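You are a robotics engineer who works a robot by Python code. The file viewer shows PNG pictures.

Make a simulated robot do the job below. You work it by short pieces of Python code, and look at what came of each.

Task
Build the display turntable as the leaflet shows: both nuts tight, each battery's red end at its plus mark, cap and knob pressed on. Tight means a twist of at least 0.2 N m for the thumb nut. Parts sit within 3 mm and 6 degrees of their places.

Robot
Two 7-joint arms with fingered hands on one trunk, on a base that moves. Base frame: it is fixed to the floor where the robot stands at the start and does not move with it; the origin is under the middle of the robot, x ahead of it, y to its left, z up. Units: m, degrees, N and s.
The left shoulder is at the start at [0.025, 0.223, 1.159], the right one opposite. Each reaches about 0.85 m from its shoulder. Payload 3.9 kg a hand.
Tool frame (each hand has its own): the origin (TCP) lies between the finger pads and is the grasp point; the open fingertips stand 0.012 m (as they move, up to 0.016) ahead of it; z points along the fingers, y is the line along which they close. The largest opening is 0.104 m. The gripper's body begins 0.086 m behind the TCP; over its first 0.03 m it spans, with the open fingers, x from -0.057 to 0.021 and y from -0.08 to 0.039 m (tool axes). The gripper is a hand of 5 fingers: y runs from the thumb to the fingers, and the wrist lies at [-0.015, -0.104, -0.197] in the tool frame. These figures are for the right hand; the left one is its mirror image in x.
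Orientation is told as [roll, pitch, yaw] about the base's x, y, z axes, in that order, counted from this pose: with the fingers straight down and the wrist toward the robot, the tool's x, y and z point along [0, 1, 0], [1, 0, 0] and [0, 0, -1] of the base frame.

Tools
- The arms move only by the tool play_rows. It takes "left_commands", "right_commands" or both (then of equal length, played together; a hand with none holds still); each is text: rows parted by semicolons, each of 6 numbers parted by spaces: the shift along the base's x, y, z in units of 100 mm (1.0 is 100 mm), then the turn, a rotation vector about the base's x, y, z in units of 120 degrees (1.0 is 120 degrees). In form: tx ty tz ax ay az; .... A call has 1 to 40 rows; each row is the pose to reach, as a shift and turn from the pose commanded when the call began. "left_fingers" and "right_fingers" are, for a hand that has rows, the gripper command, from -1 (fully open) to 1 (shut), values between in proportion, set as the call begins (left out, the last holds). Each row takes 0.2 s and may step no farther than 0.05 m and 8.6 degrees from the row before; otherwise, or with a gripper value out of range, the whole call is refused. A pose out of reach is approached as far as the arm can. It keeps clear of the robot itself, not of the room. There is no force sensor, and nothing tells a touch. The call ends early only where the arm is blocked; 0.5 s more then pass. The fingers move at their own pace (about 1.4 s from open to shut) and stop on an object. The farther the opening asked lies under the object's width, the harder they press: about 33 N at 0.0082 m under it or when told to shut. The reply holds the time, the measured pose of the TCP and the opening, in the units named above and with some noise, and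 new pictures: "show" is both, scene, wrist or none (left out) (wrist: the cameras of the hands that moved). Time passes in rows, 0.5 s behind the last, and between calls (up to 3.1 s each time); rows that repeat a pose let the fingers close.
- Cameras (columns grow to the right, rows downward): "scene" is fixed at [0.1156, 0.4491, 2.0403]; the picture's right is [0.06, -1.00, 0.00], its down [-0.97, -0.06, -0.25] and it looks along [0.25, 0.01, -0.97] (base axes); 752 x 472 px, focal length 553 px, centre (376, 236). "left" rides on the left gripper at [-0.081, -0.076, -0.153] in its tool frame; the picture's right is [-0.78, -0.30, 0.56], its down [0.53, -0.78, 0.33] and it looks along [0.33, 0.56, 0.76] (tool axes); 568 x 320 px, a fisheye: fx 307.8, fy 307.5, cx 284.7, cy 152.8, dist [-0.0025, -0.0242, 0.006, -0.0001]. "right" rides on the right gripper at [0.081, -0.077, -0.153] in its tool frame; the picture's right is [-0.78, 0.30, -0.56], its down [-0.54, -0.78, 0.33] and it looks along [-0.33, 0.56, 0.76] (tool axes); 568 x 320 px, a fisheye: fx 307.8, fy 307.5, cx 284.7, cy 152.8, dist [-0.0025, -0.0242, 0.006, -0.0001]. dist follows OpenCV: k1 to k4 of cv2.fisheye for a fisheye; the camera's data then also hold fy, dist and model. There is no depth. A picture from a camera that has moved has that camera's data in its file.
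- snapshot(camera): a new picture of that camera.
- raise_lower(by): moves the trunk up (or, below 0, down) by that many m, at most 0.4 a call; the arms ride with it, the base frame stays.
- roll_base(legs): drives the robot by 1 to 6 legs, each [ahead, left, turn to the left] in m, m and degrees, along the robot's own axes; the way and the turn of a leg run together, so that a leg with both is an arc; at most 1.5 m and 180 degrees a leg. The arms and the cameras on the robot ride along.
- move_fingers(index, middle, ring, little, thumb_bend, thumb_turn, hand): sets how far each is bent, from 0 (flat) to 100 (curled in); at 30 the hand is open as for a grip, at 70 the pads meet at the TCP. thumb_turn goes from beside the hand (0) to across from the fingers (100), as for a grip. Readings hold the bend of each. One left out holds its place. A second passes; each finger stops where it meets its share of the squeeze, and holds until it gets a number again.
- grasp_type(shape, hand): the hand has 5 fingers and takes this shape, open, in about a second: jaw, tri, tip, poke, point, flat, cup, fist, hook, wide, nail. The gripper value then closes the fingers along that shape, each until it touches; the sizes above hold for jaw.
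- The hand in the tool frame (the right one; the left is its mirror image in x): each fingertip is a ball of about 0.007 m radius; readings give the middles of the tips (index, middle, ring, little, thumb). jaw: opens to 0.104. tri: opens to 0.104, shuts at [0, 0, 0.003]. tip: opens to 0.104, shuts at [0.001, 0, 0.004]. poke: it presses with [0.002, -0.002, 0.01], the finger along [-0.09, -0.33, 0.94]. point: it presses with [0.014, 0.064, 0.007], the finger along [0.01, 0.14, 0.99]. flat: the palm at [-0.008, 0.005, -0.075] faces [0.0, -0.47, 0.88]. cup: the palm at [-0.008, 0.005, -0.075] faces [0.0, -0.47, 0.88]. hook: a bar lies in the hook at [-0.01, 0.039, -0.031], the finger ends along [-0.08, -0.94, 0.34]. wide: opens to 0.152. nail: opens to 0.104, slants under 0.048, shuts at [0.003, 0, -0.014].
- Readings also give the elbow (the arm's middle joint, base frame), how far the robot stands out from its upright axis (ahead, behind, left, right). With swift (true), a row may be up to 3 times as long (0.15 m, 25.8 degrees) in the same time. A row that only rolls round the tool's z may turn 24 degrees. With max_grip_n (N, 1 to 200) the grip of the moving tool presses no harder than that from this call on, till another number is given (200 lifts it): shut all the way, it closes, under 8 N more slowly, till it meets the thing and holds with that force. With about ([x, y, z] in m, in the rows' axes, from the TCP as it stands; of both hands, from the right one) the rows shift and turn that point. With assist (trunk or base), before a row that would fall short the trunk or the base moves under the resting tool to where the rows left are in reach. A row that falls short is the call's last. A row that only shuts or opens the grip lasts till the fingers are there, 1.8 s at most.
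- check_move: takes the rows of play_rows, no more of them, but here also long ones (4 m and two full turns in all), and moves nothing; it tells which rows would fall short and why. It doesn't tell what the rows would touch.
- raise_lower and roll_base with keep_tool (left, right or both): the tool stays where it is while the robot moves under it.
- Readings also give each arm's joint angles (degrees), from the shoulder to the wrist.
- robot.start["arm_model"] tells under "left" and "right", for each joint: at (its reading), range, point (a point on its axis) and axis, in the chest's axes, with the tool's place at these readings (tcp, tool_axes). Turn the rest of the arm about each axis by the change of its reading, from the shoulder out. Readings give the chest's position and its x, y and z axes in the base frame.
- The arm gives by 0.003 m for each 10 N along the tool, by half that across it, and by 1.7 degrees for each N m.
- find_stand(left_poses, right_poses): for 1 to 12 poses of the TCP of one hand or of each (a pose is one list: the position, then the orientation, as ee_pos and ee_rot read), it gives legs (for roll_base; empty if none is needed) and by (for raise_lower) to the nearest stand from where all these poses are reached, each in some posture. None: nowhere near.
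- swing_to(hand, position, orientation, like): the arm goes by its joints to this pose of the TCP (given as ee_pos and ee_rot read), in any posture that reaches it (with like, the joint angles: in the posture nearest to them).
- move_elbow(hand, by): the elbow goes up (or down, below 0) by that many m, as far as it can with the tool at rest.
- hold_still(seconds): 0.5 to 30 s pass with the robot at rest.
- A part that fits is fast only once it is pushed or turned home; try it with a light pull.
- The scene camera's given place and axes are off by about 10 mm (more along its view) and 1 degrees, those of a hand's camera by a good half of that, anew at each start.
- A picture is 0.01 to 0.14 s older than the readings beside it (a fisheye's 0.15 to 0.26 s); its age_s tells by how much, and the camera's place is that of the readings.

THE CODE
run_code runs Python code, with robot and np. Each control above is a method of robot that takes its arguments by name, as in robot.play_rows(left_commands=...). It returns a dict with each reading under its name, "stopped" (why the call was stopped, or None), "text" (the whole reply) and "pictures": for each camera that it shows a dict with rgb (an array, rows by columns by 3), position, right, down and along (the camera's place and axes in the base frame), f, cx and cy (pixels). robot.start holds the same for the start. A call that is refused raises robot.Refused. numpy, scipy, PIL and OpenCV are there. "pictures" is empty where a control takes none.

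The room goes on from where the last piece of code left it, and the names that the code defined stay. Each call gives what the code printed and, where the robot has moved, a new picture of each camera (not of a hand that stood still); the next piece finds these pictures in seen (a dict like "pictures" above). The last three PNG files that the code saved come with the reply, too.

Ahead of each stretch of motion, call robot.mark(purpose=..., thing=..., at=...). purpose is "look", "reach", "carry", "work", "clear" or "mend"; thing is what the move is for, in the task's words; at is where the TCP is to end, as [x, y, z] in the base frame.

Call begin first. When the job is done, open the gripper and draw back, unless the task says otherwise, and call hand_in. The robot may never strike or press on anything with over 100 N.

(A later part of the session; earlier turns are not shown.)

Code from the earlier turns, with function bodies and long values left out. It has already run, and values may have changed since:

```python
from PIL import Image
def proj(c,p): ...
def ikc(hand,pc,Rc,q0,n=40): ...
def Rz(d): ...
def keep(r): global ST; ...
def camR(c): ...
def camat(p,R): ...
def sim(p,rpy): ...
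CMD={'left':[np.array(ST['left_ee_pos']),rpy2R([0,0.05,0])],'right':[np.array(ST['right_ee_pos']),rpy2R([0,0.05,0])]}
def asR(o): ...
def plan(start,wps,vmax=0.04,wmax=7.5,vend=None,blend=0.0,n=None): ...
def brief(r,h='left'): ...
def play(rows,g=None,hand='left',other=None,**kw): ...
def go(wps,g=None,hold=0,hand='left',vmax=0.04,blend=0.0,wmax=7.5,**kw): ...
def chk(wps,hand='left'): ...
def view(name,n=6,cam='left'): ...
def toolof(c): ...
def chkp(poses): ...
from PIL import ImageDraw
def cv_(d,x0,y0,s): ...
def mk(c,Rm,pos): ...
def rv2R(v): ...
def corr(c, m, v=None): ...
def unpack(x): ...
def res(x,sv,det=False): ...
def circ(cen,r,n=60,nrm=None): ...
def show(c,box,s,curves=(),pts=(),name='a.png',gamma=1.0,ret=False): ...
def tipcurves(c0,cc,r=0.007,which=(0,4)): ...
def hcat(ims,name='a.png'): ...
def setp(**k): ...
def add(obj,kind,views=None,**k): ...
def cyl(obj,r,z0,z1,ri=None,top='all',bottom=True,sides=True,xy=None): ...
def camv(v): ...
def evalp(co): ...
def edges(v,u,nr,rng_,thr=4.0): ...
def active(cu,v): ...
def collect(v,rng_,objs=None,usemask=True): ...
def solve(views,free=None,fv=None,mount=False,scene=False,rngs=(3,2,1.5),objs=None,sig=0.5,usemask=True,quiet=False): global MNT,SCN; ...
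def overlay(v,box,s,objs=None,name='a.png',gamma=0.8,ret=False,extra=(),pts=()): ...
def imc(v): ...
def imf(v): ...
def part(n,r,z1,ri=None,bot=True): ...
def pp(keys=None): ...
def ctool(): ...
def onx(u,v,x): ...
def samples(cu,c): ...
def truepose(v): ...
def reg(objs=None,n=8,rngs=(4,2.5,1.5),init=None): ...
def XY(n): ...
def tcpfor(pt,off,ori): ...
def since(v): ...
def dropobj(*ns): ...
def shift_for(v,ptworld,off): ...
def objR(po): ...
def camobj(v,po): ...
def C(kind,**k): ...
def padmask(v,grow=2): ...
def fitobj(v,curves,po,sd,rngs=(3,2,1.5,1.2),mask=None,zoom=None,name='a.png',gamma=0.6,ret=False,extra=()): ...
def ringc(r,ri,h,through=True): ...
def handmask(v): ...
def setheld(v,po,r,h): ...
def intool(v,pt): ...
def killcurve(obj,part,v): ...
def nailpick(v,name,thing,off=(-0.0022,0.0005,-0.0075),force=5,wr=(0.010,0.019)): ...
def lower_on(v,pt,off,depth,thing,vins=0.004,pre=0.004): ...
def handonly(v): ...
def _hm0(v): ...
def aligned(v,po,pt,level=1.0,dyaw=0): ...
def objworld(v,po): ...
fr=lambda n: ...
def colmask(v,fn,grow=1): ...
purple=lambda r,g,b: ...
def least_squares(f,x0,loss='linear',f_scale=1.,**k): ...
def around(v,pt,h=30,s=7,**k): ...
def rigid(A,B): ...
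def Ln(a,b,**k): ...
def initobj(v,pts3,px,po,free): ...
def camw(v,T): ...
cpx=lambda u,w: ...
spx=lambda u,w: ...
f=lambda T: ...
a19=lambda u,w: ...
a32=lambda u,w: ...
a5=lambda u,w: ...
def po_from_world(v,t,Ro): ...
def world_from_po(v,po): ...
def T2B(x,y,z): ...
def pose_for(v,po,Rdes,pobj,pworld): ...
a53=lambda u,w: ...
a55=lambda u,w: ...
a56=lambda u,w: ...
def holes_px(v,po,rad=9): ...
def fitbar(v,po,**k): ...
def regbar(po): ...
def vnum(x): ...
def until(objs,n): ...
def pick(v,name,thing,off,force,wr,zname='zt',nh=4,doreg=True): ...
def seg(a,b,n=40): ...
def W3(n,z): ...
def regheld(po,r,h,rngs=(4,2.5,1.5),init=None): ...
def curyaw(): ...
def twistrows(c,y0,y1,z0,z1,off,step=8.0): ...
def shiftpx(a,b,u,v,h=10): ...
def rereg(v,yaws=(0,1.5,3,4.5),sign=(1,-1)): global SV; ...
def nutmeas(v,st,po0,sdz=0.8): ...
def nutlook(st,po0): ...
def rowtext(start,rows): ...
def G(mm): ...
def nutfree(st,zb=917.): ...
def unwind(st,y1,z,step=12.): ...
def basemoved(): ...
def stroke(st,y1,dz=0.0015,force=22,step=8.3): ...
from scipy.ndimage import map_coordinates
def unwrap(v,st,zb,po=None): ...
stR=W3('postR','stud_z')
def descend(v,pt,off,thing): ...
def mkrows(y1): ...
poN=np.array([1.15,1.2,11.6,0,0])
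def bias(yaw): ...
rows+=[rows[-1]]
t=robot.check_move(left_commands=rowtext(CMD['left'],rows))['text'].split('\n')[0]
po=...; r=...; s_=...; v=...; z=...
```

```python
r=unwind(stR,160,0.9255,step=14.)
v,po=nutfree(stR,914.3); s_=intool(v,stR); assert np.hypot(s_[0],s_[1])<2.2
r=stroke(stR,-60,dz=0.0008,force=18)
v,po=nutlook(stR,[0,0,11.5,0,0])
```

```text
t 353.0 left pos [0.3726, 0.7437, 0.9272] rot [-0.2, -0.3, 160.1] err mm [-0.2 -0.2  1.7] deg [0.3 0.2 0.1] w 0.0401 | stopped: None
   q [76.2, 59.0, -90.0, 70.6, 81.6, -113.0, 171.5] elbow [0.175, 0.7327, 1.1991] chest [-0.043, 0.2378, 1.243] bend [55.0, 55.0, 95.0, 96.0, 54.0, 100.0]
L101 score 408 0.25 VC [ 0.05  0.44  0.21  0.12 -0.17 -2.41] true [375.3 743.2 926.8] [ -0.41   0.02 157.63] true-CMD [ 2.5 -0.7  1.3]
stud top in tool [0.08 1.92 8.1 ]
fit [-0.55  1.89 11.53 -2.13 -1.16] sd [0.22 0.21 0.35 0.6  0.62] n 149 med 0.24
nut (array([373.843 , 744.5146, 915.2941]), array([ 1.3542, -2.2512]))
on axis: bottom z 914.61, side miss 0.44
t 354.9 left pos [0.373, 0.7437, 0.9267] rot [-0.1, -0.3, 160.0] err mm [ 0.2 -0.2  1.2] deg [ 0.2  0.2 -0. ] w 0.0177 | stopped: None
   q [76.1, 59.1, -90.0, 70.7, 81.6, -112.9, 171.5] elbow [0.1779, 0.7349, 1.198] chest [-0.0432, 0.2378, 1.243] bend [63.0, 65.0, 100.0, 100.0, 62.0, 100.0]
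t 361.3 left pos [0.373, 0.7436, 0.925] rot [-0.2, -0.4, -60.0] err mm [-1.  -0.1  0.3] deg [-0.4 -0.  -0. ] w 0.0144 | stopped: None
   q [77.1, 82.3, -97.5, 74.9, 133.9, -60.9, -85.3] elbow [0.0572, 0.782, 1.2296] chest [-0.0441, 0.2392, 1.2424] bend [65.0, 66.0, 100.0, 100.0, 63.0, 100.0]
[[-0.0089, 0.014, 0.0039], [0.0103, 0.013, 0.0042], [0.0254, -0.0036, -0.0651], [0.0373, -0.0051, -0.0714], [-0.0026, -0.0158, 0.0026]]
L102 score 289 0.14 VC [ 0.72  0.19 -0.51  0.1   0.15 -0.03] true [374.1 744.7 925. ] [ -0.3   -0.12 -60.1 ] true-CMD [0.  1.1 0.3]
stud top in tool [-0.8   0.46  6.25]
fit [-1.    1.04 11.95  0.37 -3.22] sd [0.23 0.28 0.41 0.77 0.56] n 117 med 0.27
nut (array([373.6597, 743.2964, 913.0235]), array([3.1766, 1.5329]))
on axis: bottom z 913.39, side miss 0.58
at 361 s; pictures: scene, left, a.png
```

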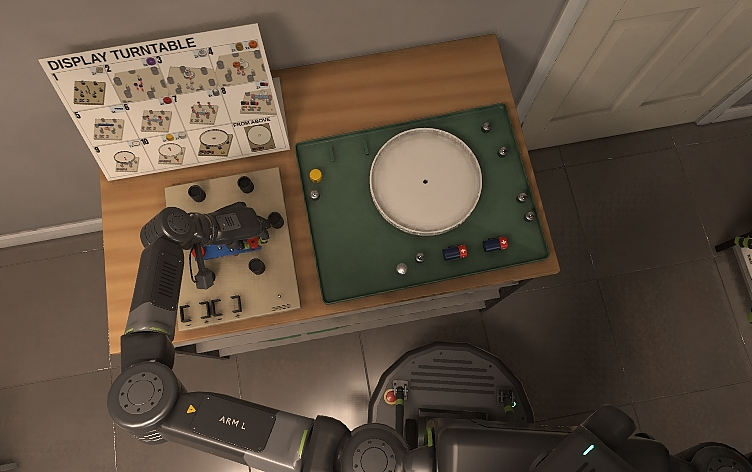

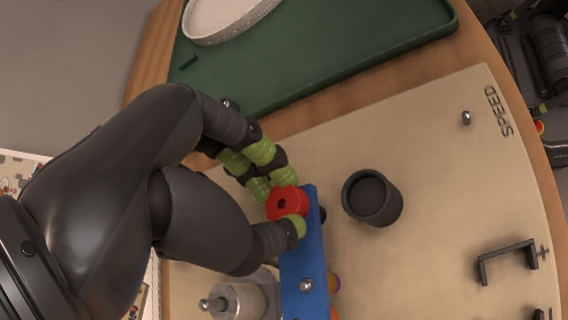

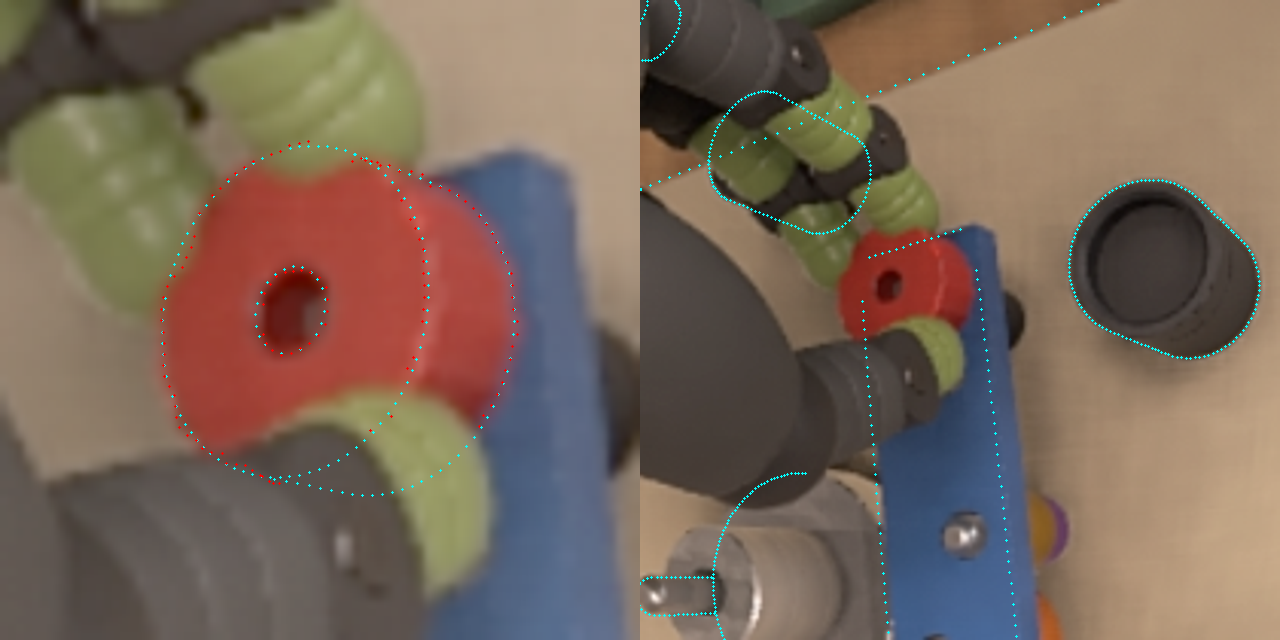

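```python
p1=CMD['left'][0].copy(); y=-60
r=play([(p1,asR(y))]+[(p1,asR(y-a)) for a in (4,9,13,13)],g=1,max_grip_n=28); y-=13; print(r['left_fingertips'])
print('lag',r['left_ee_rot'][2]-y)
```

```text
t 362.5 left pos [0.3741, 0.7426, 0.9251] rot [0.1, -0.5, -72.8] err mm [ 0.1 -1.1  0.4] deg [-0.4 -0.2  0.2] w 0.0122 | stopped: None
   q [76.4, 78.1, -95.9, 68.5, 134.5, -70.8, -96.8] elbow [0.0818, 0.7797, 1.2209] chest [-0.0444, 0.2397, 1.2429] bend [65.0, 66.0, 100.0, 100.0, 63.0, 100.0]
[[-0.0097, 0.0132, 0.0048], [0.008, 0.0134, 0.0039], [0.0254, -0.0036, -0.0651], [0.0373, -0.0051, -0.0714], [-0.0026, -0.0158, 0.0026]]
lag 0.20000000000000284
at 362 s; pictures: scene, left
```

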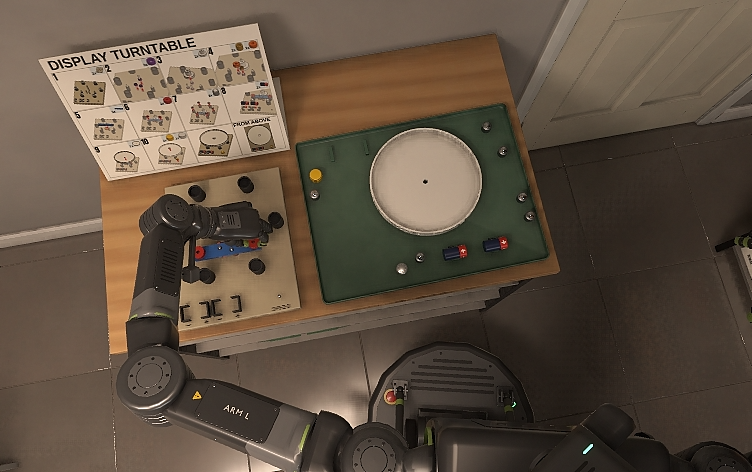

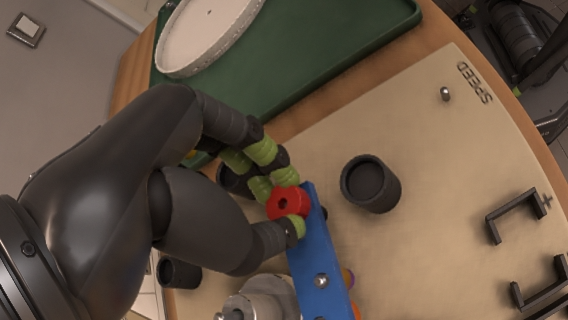

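```python
for i in range(6):
    ft=ST['left_fingertips']; roll=-ft[4][0]*1000; lag=ST['left_ee_rot'][2]-y
    st_=14 if (roll<3.3 and lag<0.35) else 6
    r=play([(p1,asR(y-a*st_)) for a in (0.45,1,1)]); y-=st_
    ft=r['left_fingertips']; lag=r['left_ee_rot'][2]-y; print('y',y,'lag',round(lag,2),ft[0],ft[1],ft[4])
    if lag>=0.55 or ft[1][1]<0.0105 or ft[4][0]<-0.0062: break
v,po=nutlook(stR,[0,0,11.5,0,0])
```

```text
t 363.4 left pos [0.3751, 0.7433, 0.9264] rot [0.0, -0.3, -86.6] err mm [ 1.1 -0.4  1.7] deg [-0.3 -0.   0.4] w 0.0124 | stopped: None
   q [76.3, 73.1, -94.7, 61.9, 132.3, -81.0, -107.7] elbow [0.1059, 0.7702, 1.2125] chest [-0.0443, 0.2394, 1.2429] bend [65.0, 66.0, 100.0, 100.0, 63.0, 100.0]
y -87 lag 0.4 [-0.0097, 0.0132, 0.0048] [0.008, 0.0134, 0.0039] [-0.0026, -0.0158, 0.0026]
t 364.4 left pos [0.3741, 0.746, 0.9262] rot [-0.1, -0.4, -92.8] err mm [0.1 2.3 1.5] deg [-0.4  0.1  0.2] w 0.0096 | stopped: None
   q [78.8, 70.9, -98.3, 58.7, 132.6, -84.9, -113.4] elbow [0.1201, 0.7677, 1.2139] chest [-0.0431, 0.2394, 1.2431] bend [66.0, 70.0, 100.0, 100.0, 65.0, 100.0]
y -93 lag 0.2 [-0.0093, 0.0114, 0.0031] [0.0124, 0.0078, 0.0014] [-0.0014, -0.0112, 0.0016]
L103 score 404 0.2 VC [-0.77  0.15 -1.15  0.22  0.32  0.13] true [373.5 747.8 924.2] [ -0.26   0.04 -92.81] true-CMD [-0.5  4.2 -0.5]
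stud top in tool [0.28 3.92 5.46]
fit [-0.17  1.93 11.08 -2.03 -2.91] sd [0.33 0.42 0.57 1.18 0.89] n 62 med 0.44
nut (array([373.1839, 745.9399, 913.0972]), array([3.2632, 1.8278]))
on axis: bottom z 910.65, side miss 1.07
at 365 s; pictures: scene, left, a.png
```

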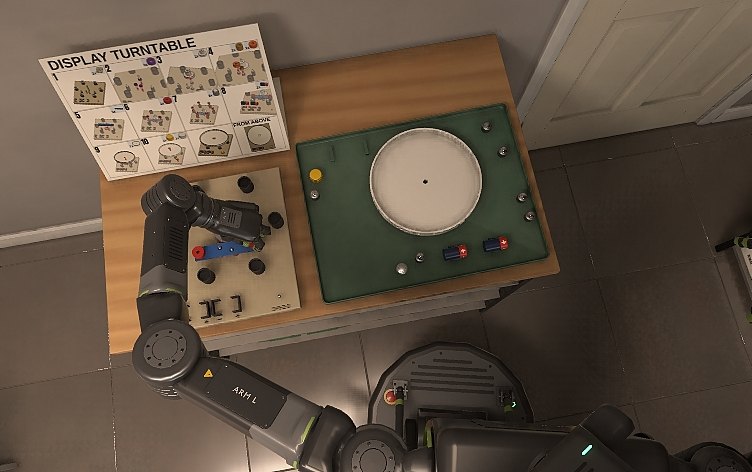

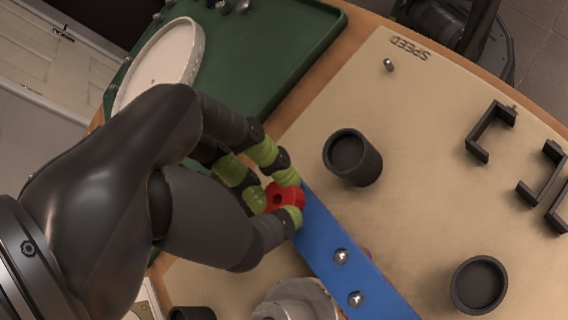

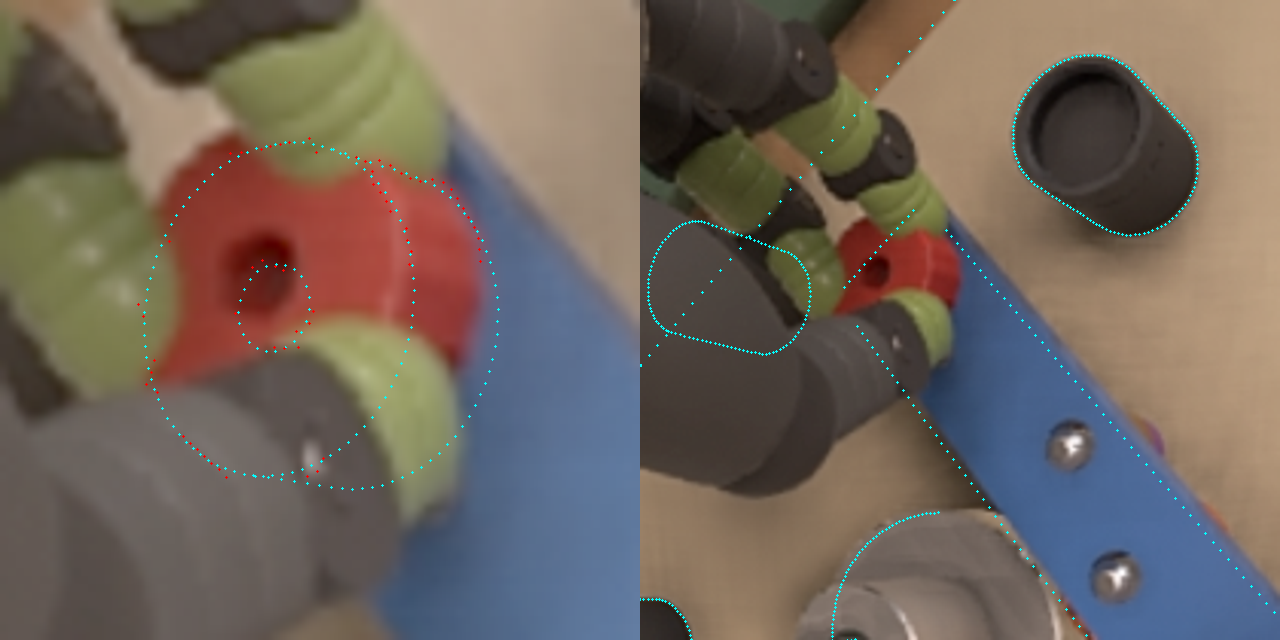

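```python
r=play([(p1+[0,0.001,0.0003],asR(y))]*2+[(p1+[0,0,0.0005],asR(y))]*2,g=G(32)); print(r['left_fingertips'])
v,po=nutfree(stR,913.6)
```

```text
t 365.9 left pos [0.3722, 0.7431, 0.9255] rot [-0.2, -0.2, -93.1] err mm [-1.8 -0.6  0.3] deg [-0.2  0.2 -0.1] w 0.0338 | stopped: None
   q [78.9, 70.9, -98.3, 59.2, 132.4, -84.7, -113.2] elbow [0.1191, 0.7656, 1.2175] chest [-0.0445, 0.2383, 1.2437] bend [57.0, 54.0, 96.0, 97.0, 58.0, 100.0]
[[-0.0109, 0.0234, 0.004], [0.0088, 0.0274, 0.0036], [0.0259, -0.0065, -0.0566], [0.0368, -0.0086, -0.0629], [0.0017, -0.0264, 0.0032]]
L104 score 413 0.17 VC [ 1.06 -0.17 -0.57  0.03  0.05  0.03] true [373.6 744.1 924.3] [ -0.32   0.13 -93.11] true-CMD [-0.4  0.5 -0.9]
stud top in tool [-0.03  0.2   5.59]
fit [ 0.03  0.41 10.63  0.39  0.3 ] sd [0.2  0.22 0.35 0.55 0.52] n 151 med 0.25
nut (array([373.5891, 743.7183, 913.6794]), array([-0.0078, -0.5151]))
on axis: bottom z 913.92, side miss 0.12
at 366 s; pictures: scene, left, a.png
```

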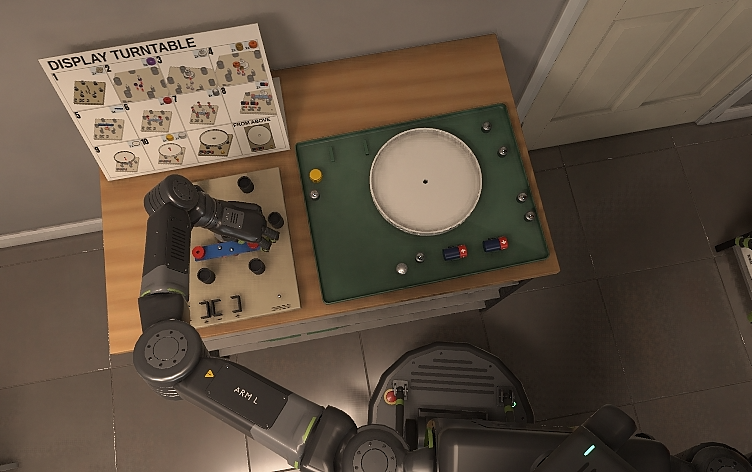

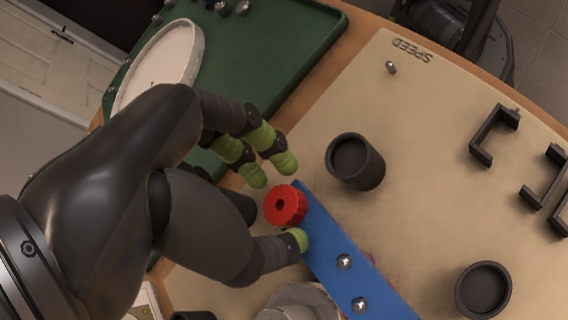

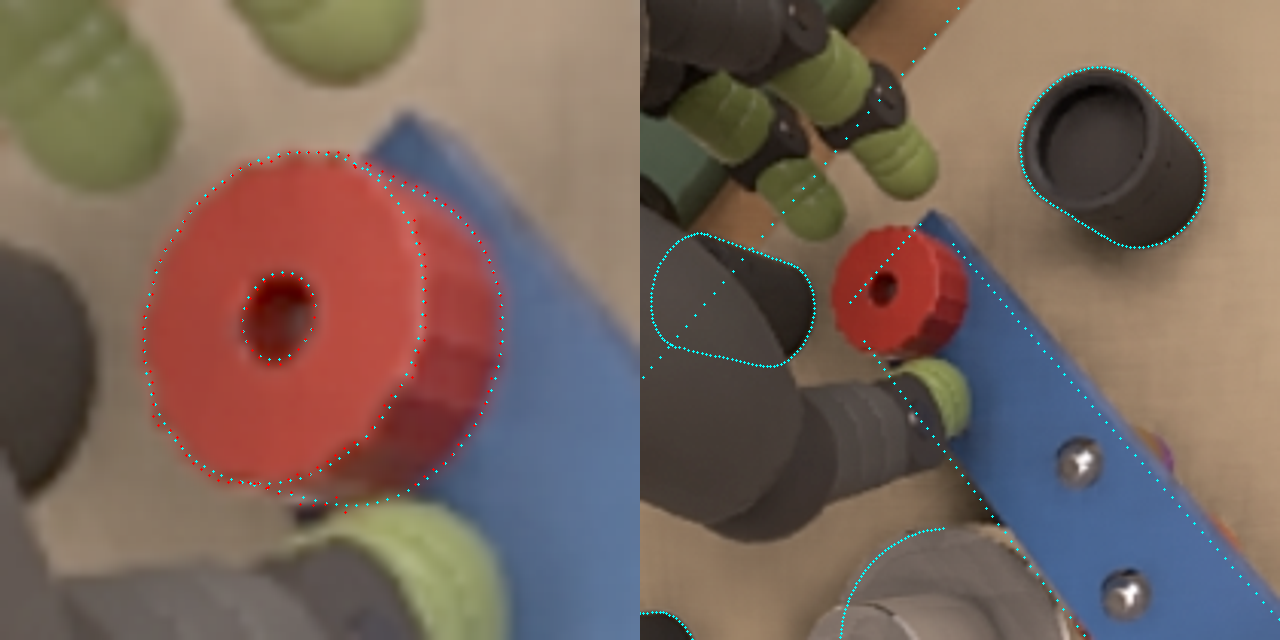

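```python
p1=CMD['left'][0]+[0,0,0.0008]
r=play([(p1,asR(y))]*4,g=1,max_grip_n=28); print(r['left_fingertips']); print('lag0',r['left_ee_rot'][2]-y)
r=play([(p1,asR(y-a)) for a in (5,11,17,17)]); y-=17; print(r['left_fingertips']); print('lag',r['left_ee_rot'][2]-y)
v,po=nutlook(stR,[0,0,11.5,0,0])
```

```text
t 367.7 left pos [0.3732, 0.7437, 0.926] rot [0.0, -0.4, -92.9] err mm [-0.8  0.   0. ] deg [-0.4  0.   0.1] w 0.0094 | stopped: None
   q [78.8, 71.0, -98.2, 59.0, 132.6, -84.8, -113.3] elbow [0.1185, 0.7646, 1.2165] chest [-0.0438, 0.2389, 1.2429] bend [67.0, 65.0, 100.0, 100.0, 65.0, 100.0]
[[-0.0097, 0.0118, 0.0042], [0.0093, 0.014, 0.0041], [0.024, -0.0069, -0.0633], [0.0364, -0.0079, -0.0684], [0.0014, -0.0122, 0.0032]]
lag0 0.09999999999999432
t 369.0 left pos [0.3751, 0.7441, 0.9263] rot [0.1, -0.6, -110.0] err mm [1.1 0.4 0.3] deg [-0.6  0.1  0. ] w 0.0084 | stopped: None
   q [78.9, 65.0, -97.5, 52.2, 127.8, -95.2, -127.1] elbow [0.148, 0.7495, 1.2097] chest [-0.0437, 0.2393, 1.2429] bend [65.0, 68.0, 100.0, 100.0, 66.0, 100.0]
[[-0.0101, 0.0118, 0.0042], [0.0112, 0.0098, 0.004], [0.0256, -0.0048, -0.0658], [0.0367, -0.0058, -0.0712], [-0.0017, -0.0124, 0.0032]]
lag 0.0
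L105 score 271 0.21 VC [-0.86  1.05  0.16  0.29  0.2  -0.05] true [372.8 746.2 925.1] [  -0.26   -0.16 -110.13] true-CMD [-1.2  2.6 -0.9]
stud top in tool [1.51 1.91 6.35]
fit [ 1.78  2.49 12.1   0.04  0.06] sd [0.27 0.29 0.46 0.86 0.68] n 82 med 0.32
nut (array([373.5884, 743.2817, 912.9784]), array([0.2306, 0.0464]))
on axis: bottom z 913.80, side miss 0.25
at 369 s; pictures: scene, left, a.png
```

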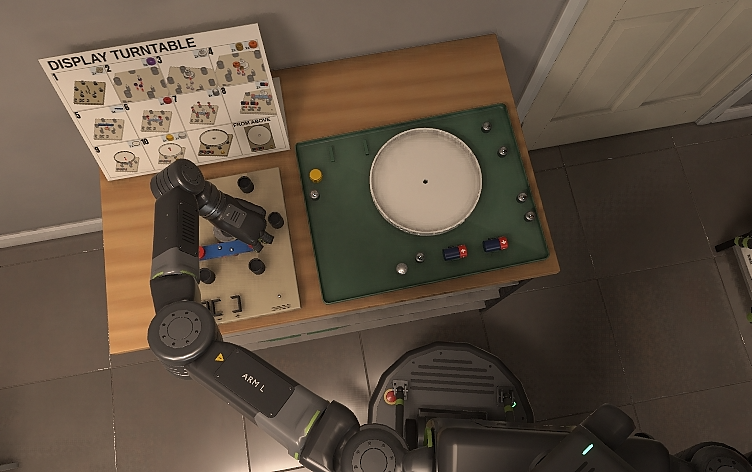

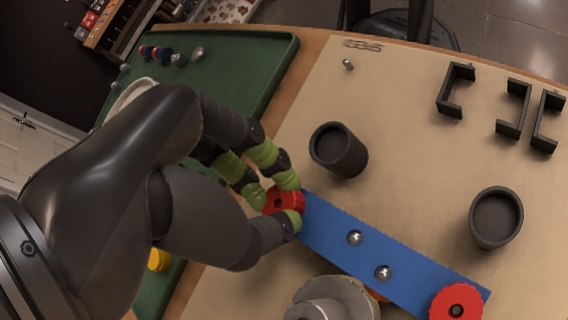

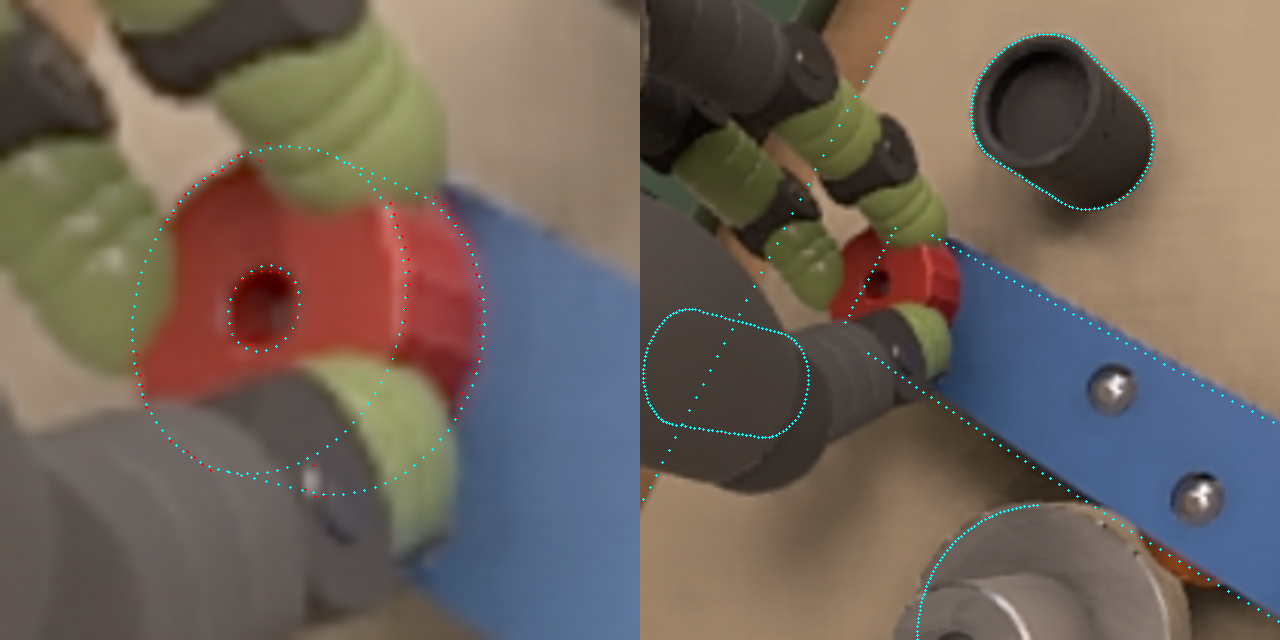

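```python
def unwrapc(v,ctr,a0,a1):
    c=camv(v); th=np.radians(np.arange(a0,a1,0.25))
    prof=[(r_,11.2) for r_ in np.arange(10,12.6,0.2)]+[(12.3,z) for z in np.arange(11.2,0,-0.2)]
    P=np.array([np.c_[ctr[0]+r_/1000*np.cos(th),ctr[1]+r_/1000*np.sin(th),np.full(len(th),ctr[2]+z/1000)] for r_,z in prof])
    u=proj(c,P.reshape(-1,3))
    return np.stack([map_coordinates(c['rgb'][...,k].astype(float),[u[:,1],u[:,0]],order=3).reshape(P.shape[:2]) for k in range(3)],-1)
def strips(ks,st,a0,a1,zb=913.8,name='a.png'):
    outs=[]
    for k in ks:
        I=unwrapc(k,[st[0],st[1],zb/1000],a0,a1); m=np.median(I[25:60,I.shape[1]//3:2*I.shape[1]//3,0]); 
        g=np.clip(128+(I[...,0]-m)*4,0,255); outs+= [g,np.zeros((2,g.shape[1]))]
    A=np.vstack(outs).astype(np.uint8); im=Image.fromarray(A).resize((A.shape[1]*2,A.shape[0]*2),Image.BICUBIC).convert('RGB'); d_=ImageDraw.Draw(im)
    for a in range(a0,a1,10): d_.line([(a-a0)*8,0,(a-a0)*8,8],fill=(255,255,0)); d_.text(((a-a0)*8+2,0),str(a),fill=(255,255,0))
    im.save(name)
for k in ['L102','L103','L104','L105']: print(k,np.degrees(np.arctan2(*(camv(k)['position']-stR)[1::-1])))
strips(['L102','L103','L104','L105'],stR,70,230)
```

```text
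L102 165.05914084074183
L103 131.67622752341612
L104 132.63308924332765
L105 115.3194597785047
at 369 s; pictures: a.png
```

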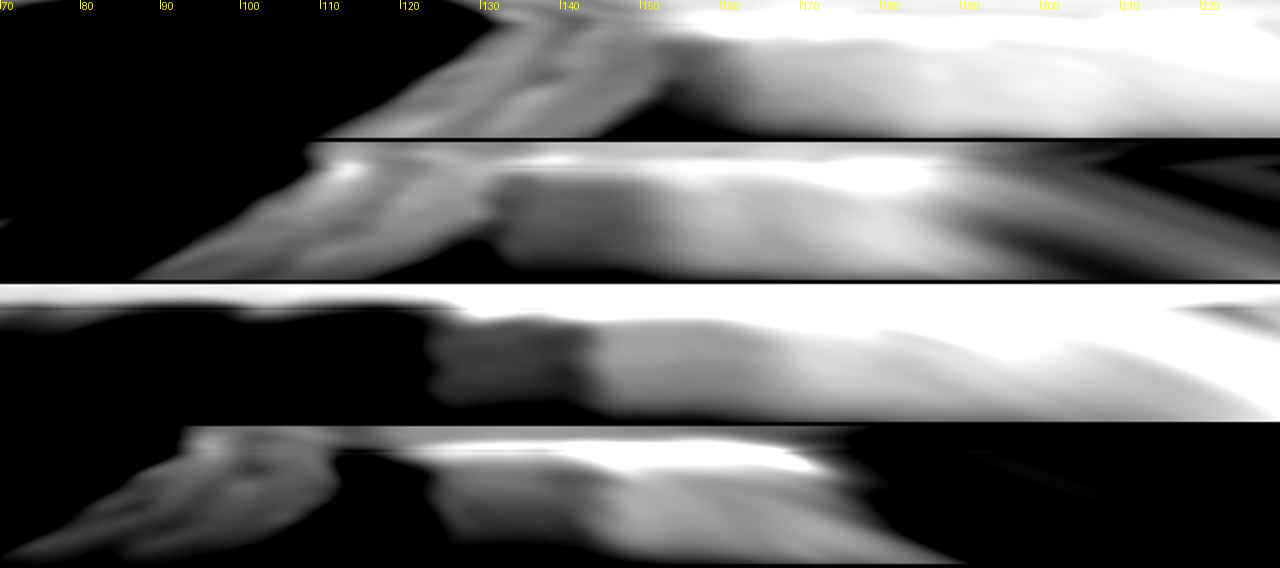

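```python
p0=CMD['left'][0].copy(); y0=y; y=-90
p1=np.array([stR[0],stR[1],0.9259])-asR(y)@np.array([-0.0035,0.0005,0])-np.array([-0.0004,0.0005,0])
rows=[(p0,asR(y0))]*3+[(p0+(p1-p0)*u,asR(y0+(y-y0)*u)) for u in (0.3,0.7,1,1)]
r=play(rows,g=G(38),max_grip_n=24); print(r['left_fingertips'])
v,po=nutfree(stR,913.7); vpre=v
strips(['L104','L105',v],stR,70,230,name='b.png')
```

```text
t 371.6 left pos [0.3784, 0.744, 0.9267] rot [-0.2, -0.2, -90.0] err mm [0.9 0.1 0.8] deg [-0.2  0.2 -0. ] w 0.0396 | stopped: None
   q [76.8, 71.3, -94.9, 59.4, 131.7, -83.7, -110.4] elbow [0.1157, 0.7638, 1.2159] chest [-0.0439, 0.238, 1.2426] bend [55.0, 56.0, 95.0, 96.0, 53.0, 100.0]
[[-0.0083, 0.0256, 0.0043], [0.0096, 0.0261, 0.0039], [0.0245, -0.0072, -0.0564], [0.0355, -0.0081, -0.062], [-0.0006, -0.0271, 0.0027]]
L106 score 423 0.19 VC [-0.29  0.63 -1.26  0.13 -0.1  -1.81] true [376.8 744.4 925.5] [ -0.18   0.16 -92.06] true-CMD [-0.6  0.5 -0.4]
stud top in tool [-3.21  0.66  6.8 ]
fit [-3.2   0.95 11.72 -0.81  0.37] sd [0.19 0.2  0.33 0.49 0.51] n 158 med 0.23
nut (array([373.5515, 743.6484, 913.7936]), array([-0.1713,  0.6516]))
on axis: bottom z 914.08, side miss 0.19
at 372 s; pictures: scene, left, a.png, b.png
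```

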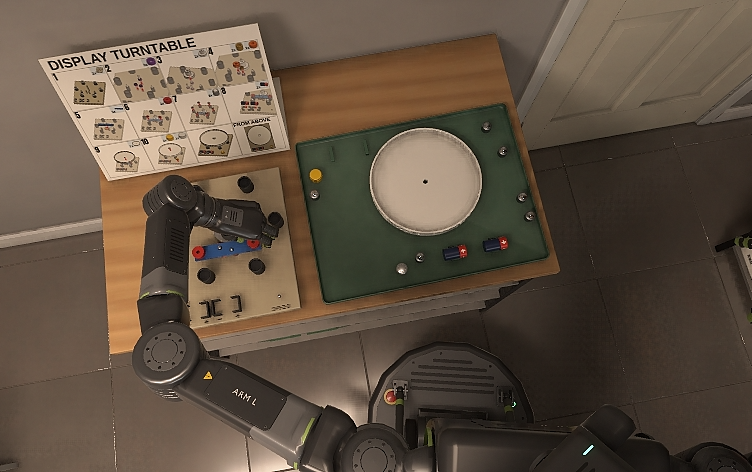

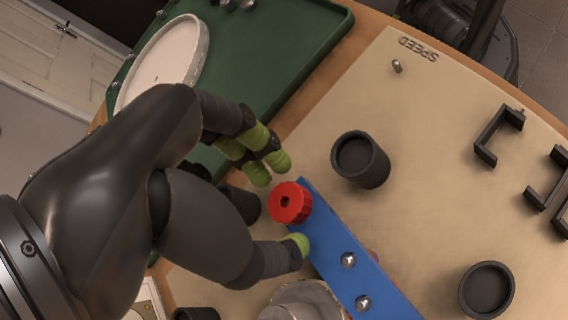

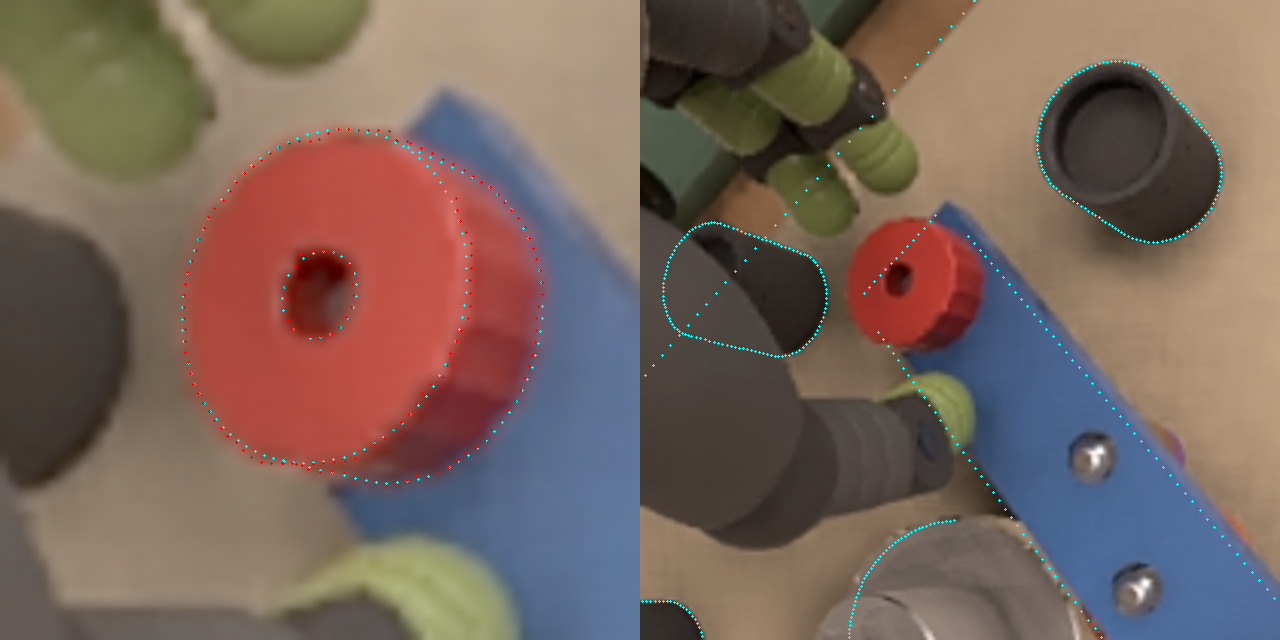

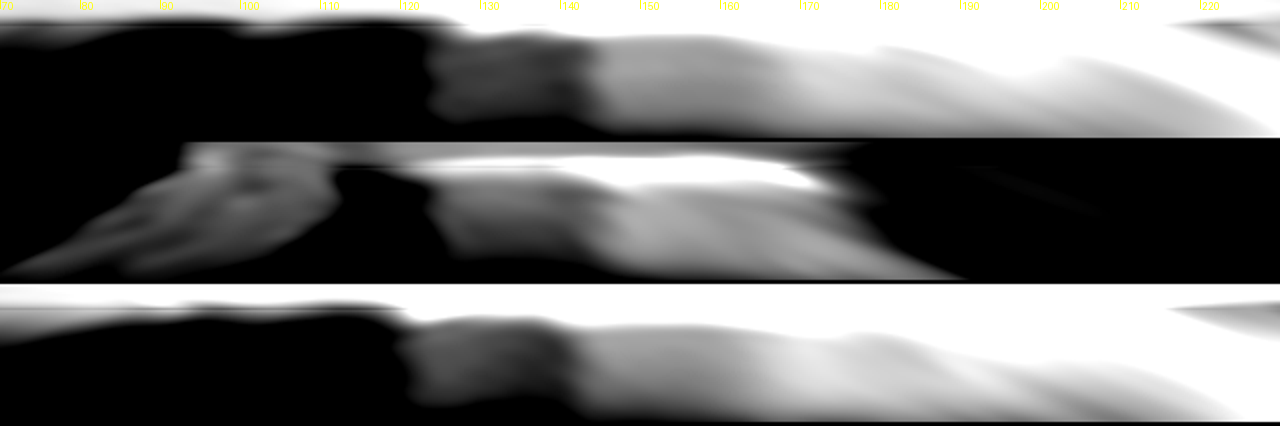

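```python
r=keep(robot.move_fingers(index=69,thumb_bend=68,hand='left')); brief(r); print(r['left_fingertips']); print('lag0',r['left_ee_rot'][2]-y)
def twistabout(y1,st,off,steps):
    base=CMD['left'][0]+asR(y)@np.array(off)/1000
    return [(base-asR(y+(y1-y)*u)@np.array(off)/1000,asR(y+(y1-y)*u)) for u in steps]
r=play(twistabout(y-15,stR,(-3.3,0.6,0),(0.3,0.7,1,1))); y-=15; print(r['left_fingertips']); print('lag',r['left_ee_rot'][2]-y)
v,po=nutlook(stR,[-3,0.5,11.5,0,0])
strips([vpre,v],stR,70,230,name='b.png')
```

```text
t 372.9 left pos [0.3774, 0.7473, 0.9274] rot [-0.1, -0.2, -90.0] err mm [-0.1  3.4  1.5] deg [-0.2  0.1 -0. ] w 0.0137 | stopped: None
   q [76.9, 71.4, -94.9, 59.2, 131.7, -83.9, -110.6] elbow [0.1141, 0.7673, 1.212] chest [-0.0442, 0.2408, 1.2429] bend [61.0, 56.0, 95.0, 96.0, 67.0, 100.0]
[[-0.006, 0.0154, 0.0058], [0.0096, 0.0261, 0.0039], [0.0245, -0.0072, -0.0564], [0.0355, -0.0081, -0.062], [0.0007, -0.0118, 0.0031]]
lag0 0.0
t 374.3 left pos [0.3789, 0.7425, 0.9282] rot [0.0, 0.2, -105.0] err mm [ 1.4 -0.5  2.3] deg [ 0.2 -0.1 -0. ] w 0.0145 | stopped: None
   q [82.6, 66.3, -103.1, 54.3, 131.4, -91.1, -123.1] elbow [0.1428, 0.7591, 1.2153] chest [-0.044, 0.238, 1.2424] bend [61.0, 56.0, 95.0, 96.0, 67.0, 100.0]
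[[-0.007, 0.0151, 0.006], [0.0096, 0.0261, 0.0039], [0.0245, -0.0072, -0.0564], [0.0355, -0.0081, -0.062], [0.0004, -0.0142, 0.0033]]
lag 0.0
L107 score 333 0.19 VC [0.2  0.14 0.25 0.09 0.07 0.07] true [378.3 743.7 926.5] [  -0.16    0.45 -105.02] true-CMD [0.8 0.7 0.6]
stud top in tool [-4.61  1.08  7.83]
fit [-4.82  1.45 13.02  0.19 -2.28] sd [0.21 0.26 0.39 0.73 0.59] n 112 med 0.22
nut (array([373.2575, 743.6669, 913.5258]), array([ 2.1908, -1.2515]))
on axis: bottom z 913.64, side miss 0.39
at 374 s; pictures: scene, left, a.png, b.png
```

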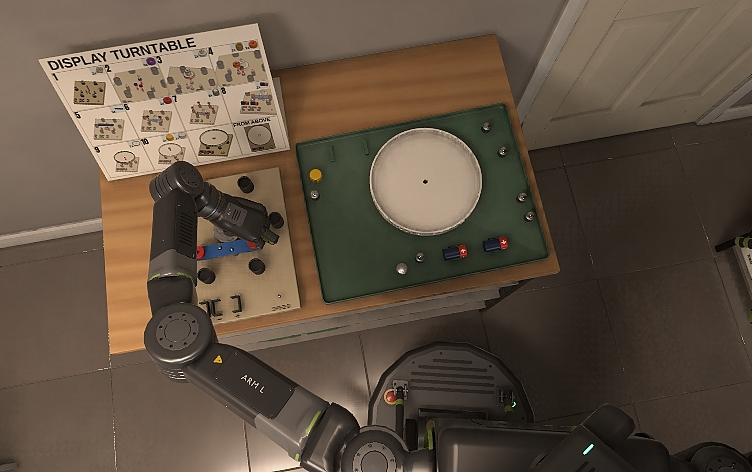

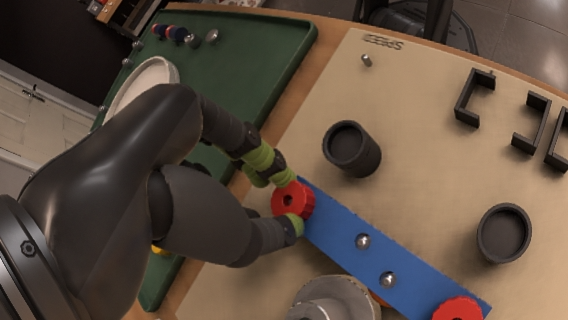

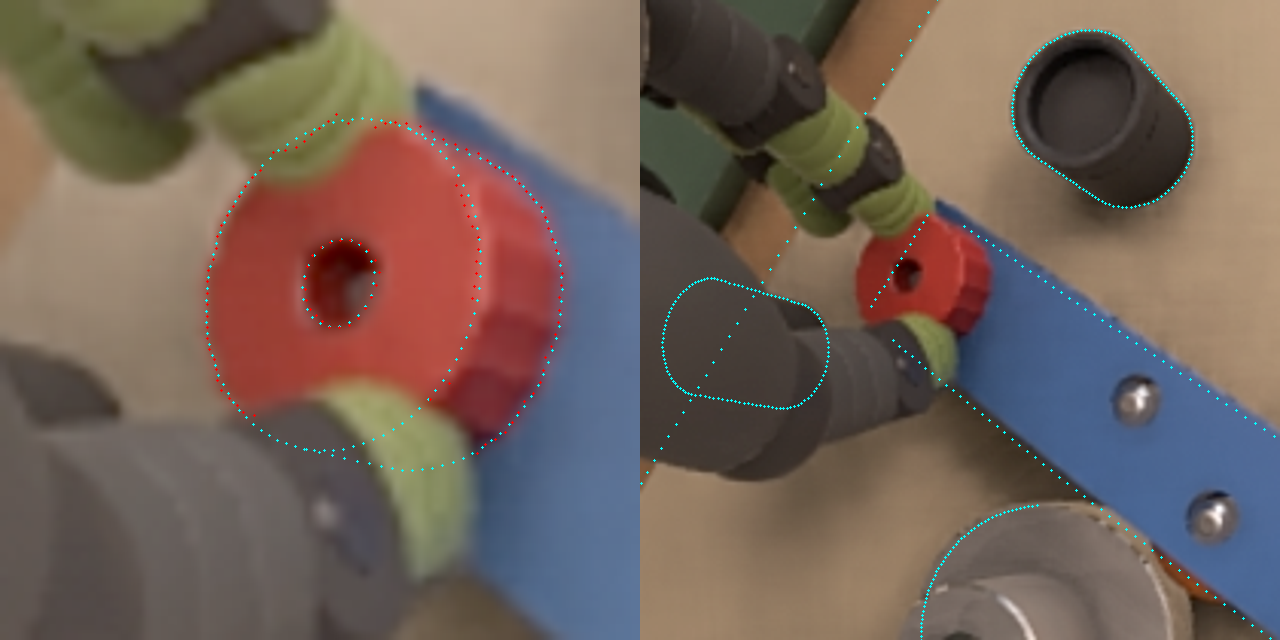

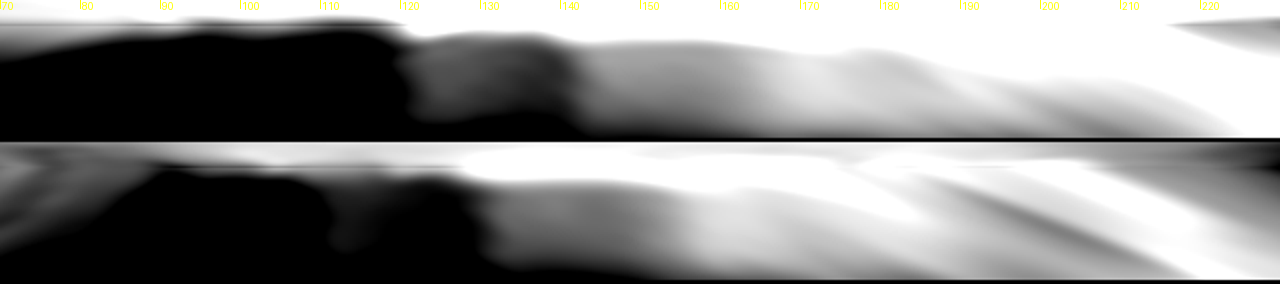

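```python
vprev=v
r=play(twistabout(y-16,stR,(-4,0.8,0),(0.3,0.7,1,1))); y-=16; print(r['left_fingertips']); print('lag',r['left_ee_rot'][2]-y)
v,po=nutlook(stR,[-4,1,12,0,0])
strips([vpre,vprev,v],stR,50,210,name='b.png')
```

```text
t 375.6 left pos [0.3789, 0.7394, 0.9271] rot [-0.2, -0.2, -121.2] err mm [ 1.6 -2.5  1.2] deg [-0.1  0.3 -0.2] w 0.0135 | stopped: None
   q [82.3, 61.4, -102.8, 50.0, 126.2, -99.1, -135.8] elbow [0.17, 0.7408, 1.2119] chest [-0.0419, 0.2371, 1.2418] bend [62.0, 56.0, 95.0, 96.0, 67.0, 100.0]
[[-0.0069, 0.0143, 0.0059], [0.0096, 0.0261, 0.0039], [0.0245, -0.0072, -0.0564], [0.0355, -0.0081, -0.062], [0.0022, -0.0134, 0.0033]]
lag -0.20000000000000284
L108 score 325 0.17 VC [ 0.76  0.38 -0.88 -0.19  0.3   0.26] true [380.  741.1 926.5] [  -0.21   -0.27 -120.96] true-CMD [ 2.8 -0.8  0.6]
stud top in tool [-6.95  0.89  7.79]
fit [-7.02  1.14 13.28  0.04 -2.73] sd [0.19 0.22 0.36 0.62 0.57] n 136 med 0.26
nut (array([373.3495, 743.7386, 913.236 ]), array([ 2.6377, -1.3125]))
on axis: bottom z 913.44, side miss 0.25
at 376 s; pictures: scene, left, a.png, b.png
```

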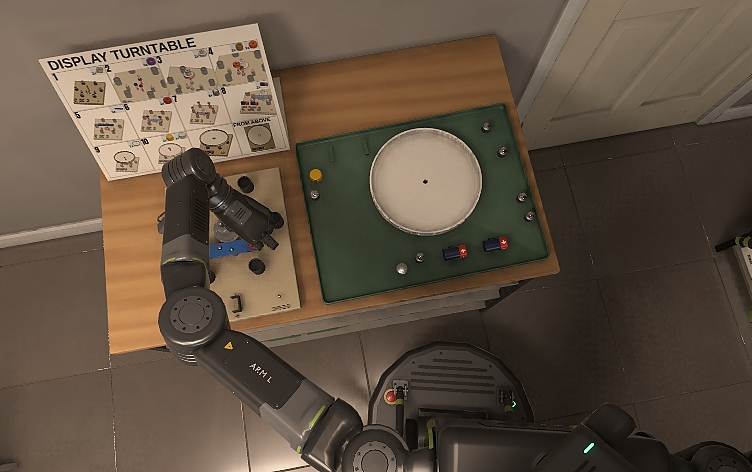

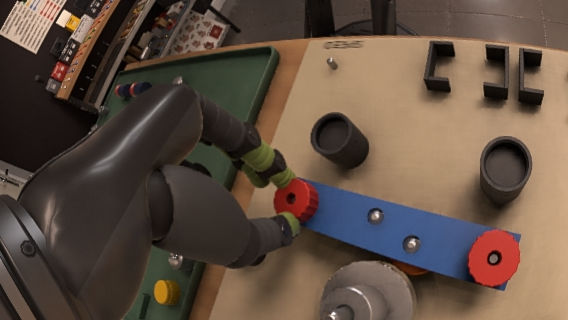

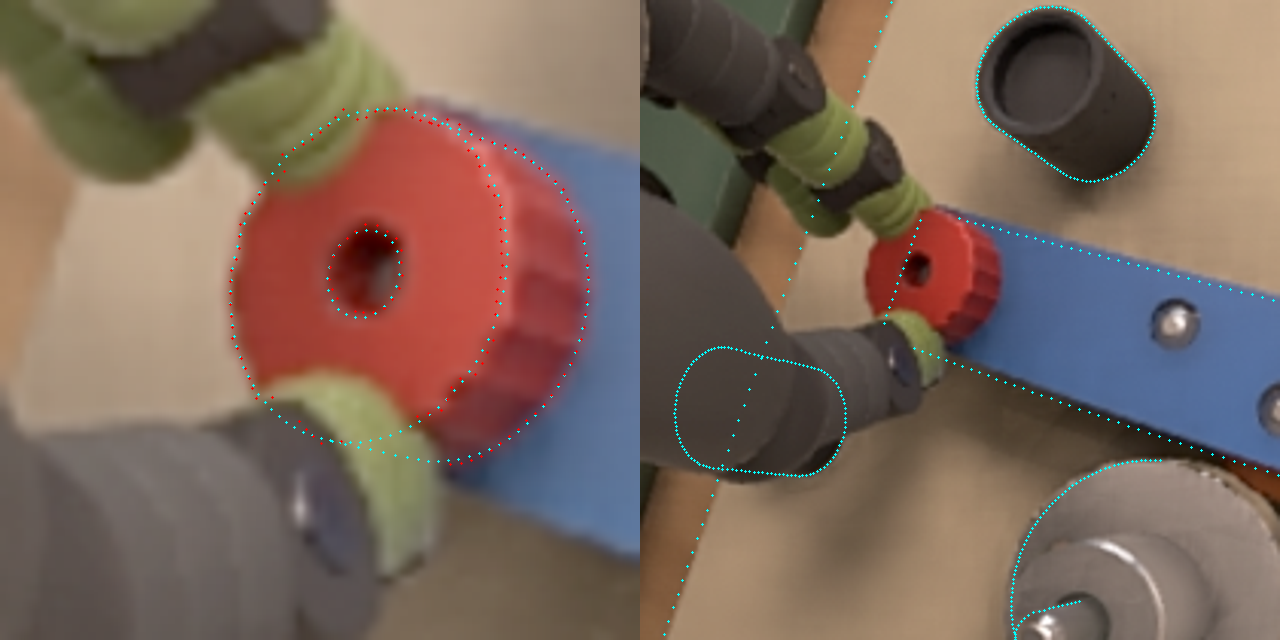

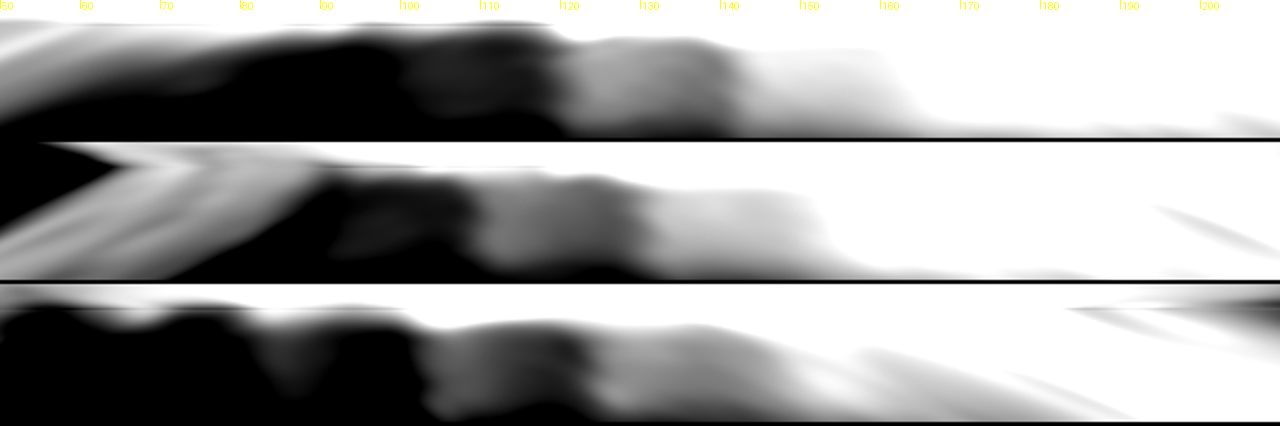

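```python
p0=CMD['left'][0].copy(); y0=y; y=80
rows=twistrows(stR,y0,y,0.9258,0.9258,(0,0.2),step=14.)
rows=[(p+[0,0,0.002*min(1,(k+1)/2,(len(rows)-1-k)/2)],R) for k,(p,R) in enumerate(rows)]
rows=[(p0+[0,0,0.0005],asR(y0))]*3+rows+[rows[-1]]
t=robot.check_move(left_commands=rowtext(CMD['left'],rows))['text'].split('\n')[0]; assert t.startswith('every row'),t
r=play(rows,g=G(40),swift=True); print(r['left_fingertips'])
v,po=nutfree(stR,913.7)
```

```text
t 380.3 left pos [0.3711, 0.7442, 0.9273] rot [-0.1, -0.2, 80.2] err mm [-2.2 -0.5  1.5] deg [ 0.2 -0.1  0.2] w 0.0399 | stopped: None
   q [78.9, 77.1, -99.0, 107.4, 47.1, -87.9, 118.4] elbow [0.0873, 0.7764, 1.2224] chest [-0.0444, 0.2385, 1.2426] bend [54.0, 54.0, 95.0, 96.0, 54.0, 100.0]
[[-0.0097, 0.0271, 0.0043], [0.009, 0.0278, 0.0036], [0.0245, -0.0072, -0.0564], [0.0355, -0.0081, -0.062], [0.0, -0.0286, 0.0022]]
L109 score 443 0.17 VC [ 1.82  0.24  0.36 -0.05 -0.39 -1.36] true [373.6 742.9 925.6] [-0.55 -0.12 78.89] true-CMD [ 0.3 -1.7 -0.2]
stud top in tool [0.26 0.94 6.86]
fit [-0.34  0.77 11.31  0.34 -1.06] sd [0.23 0.22 0.36 0.63 0.59] n 143 med 0.27
nut (array([374.1639, 743.6386, 914.2711]), array([-1.5398,  0.5305]))
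on axis: bottom z 913.46, side miss 0.34
at 380 s; pictures: scene, left, a.png
```

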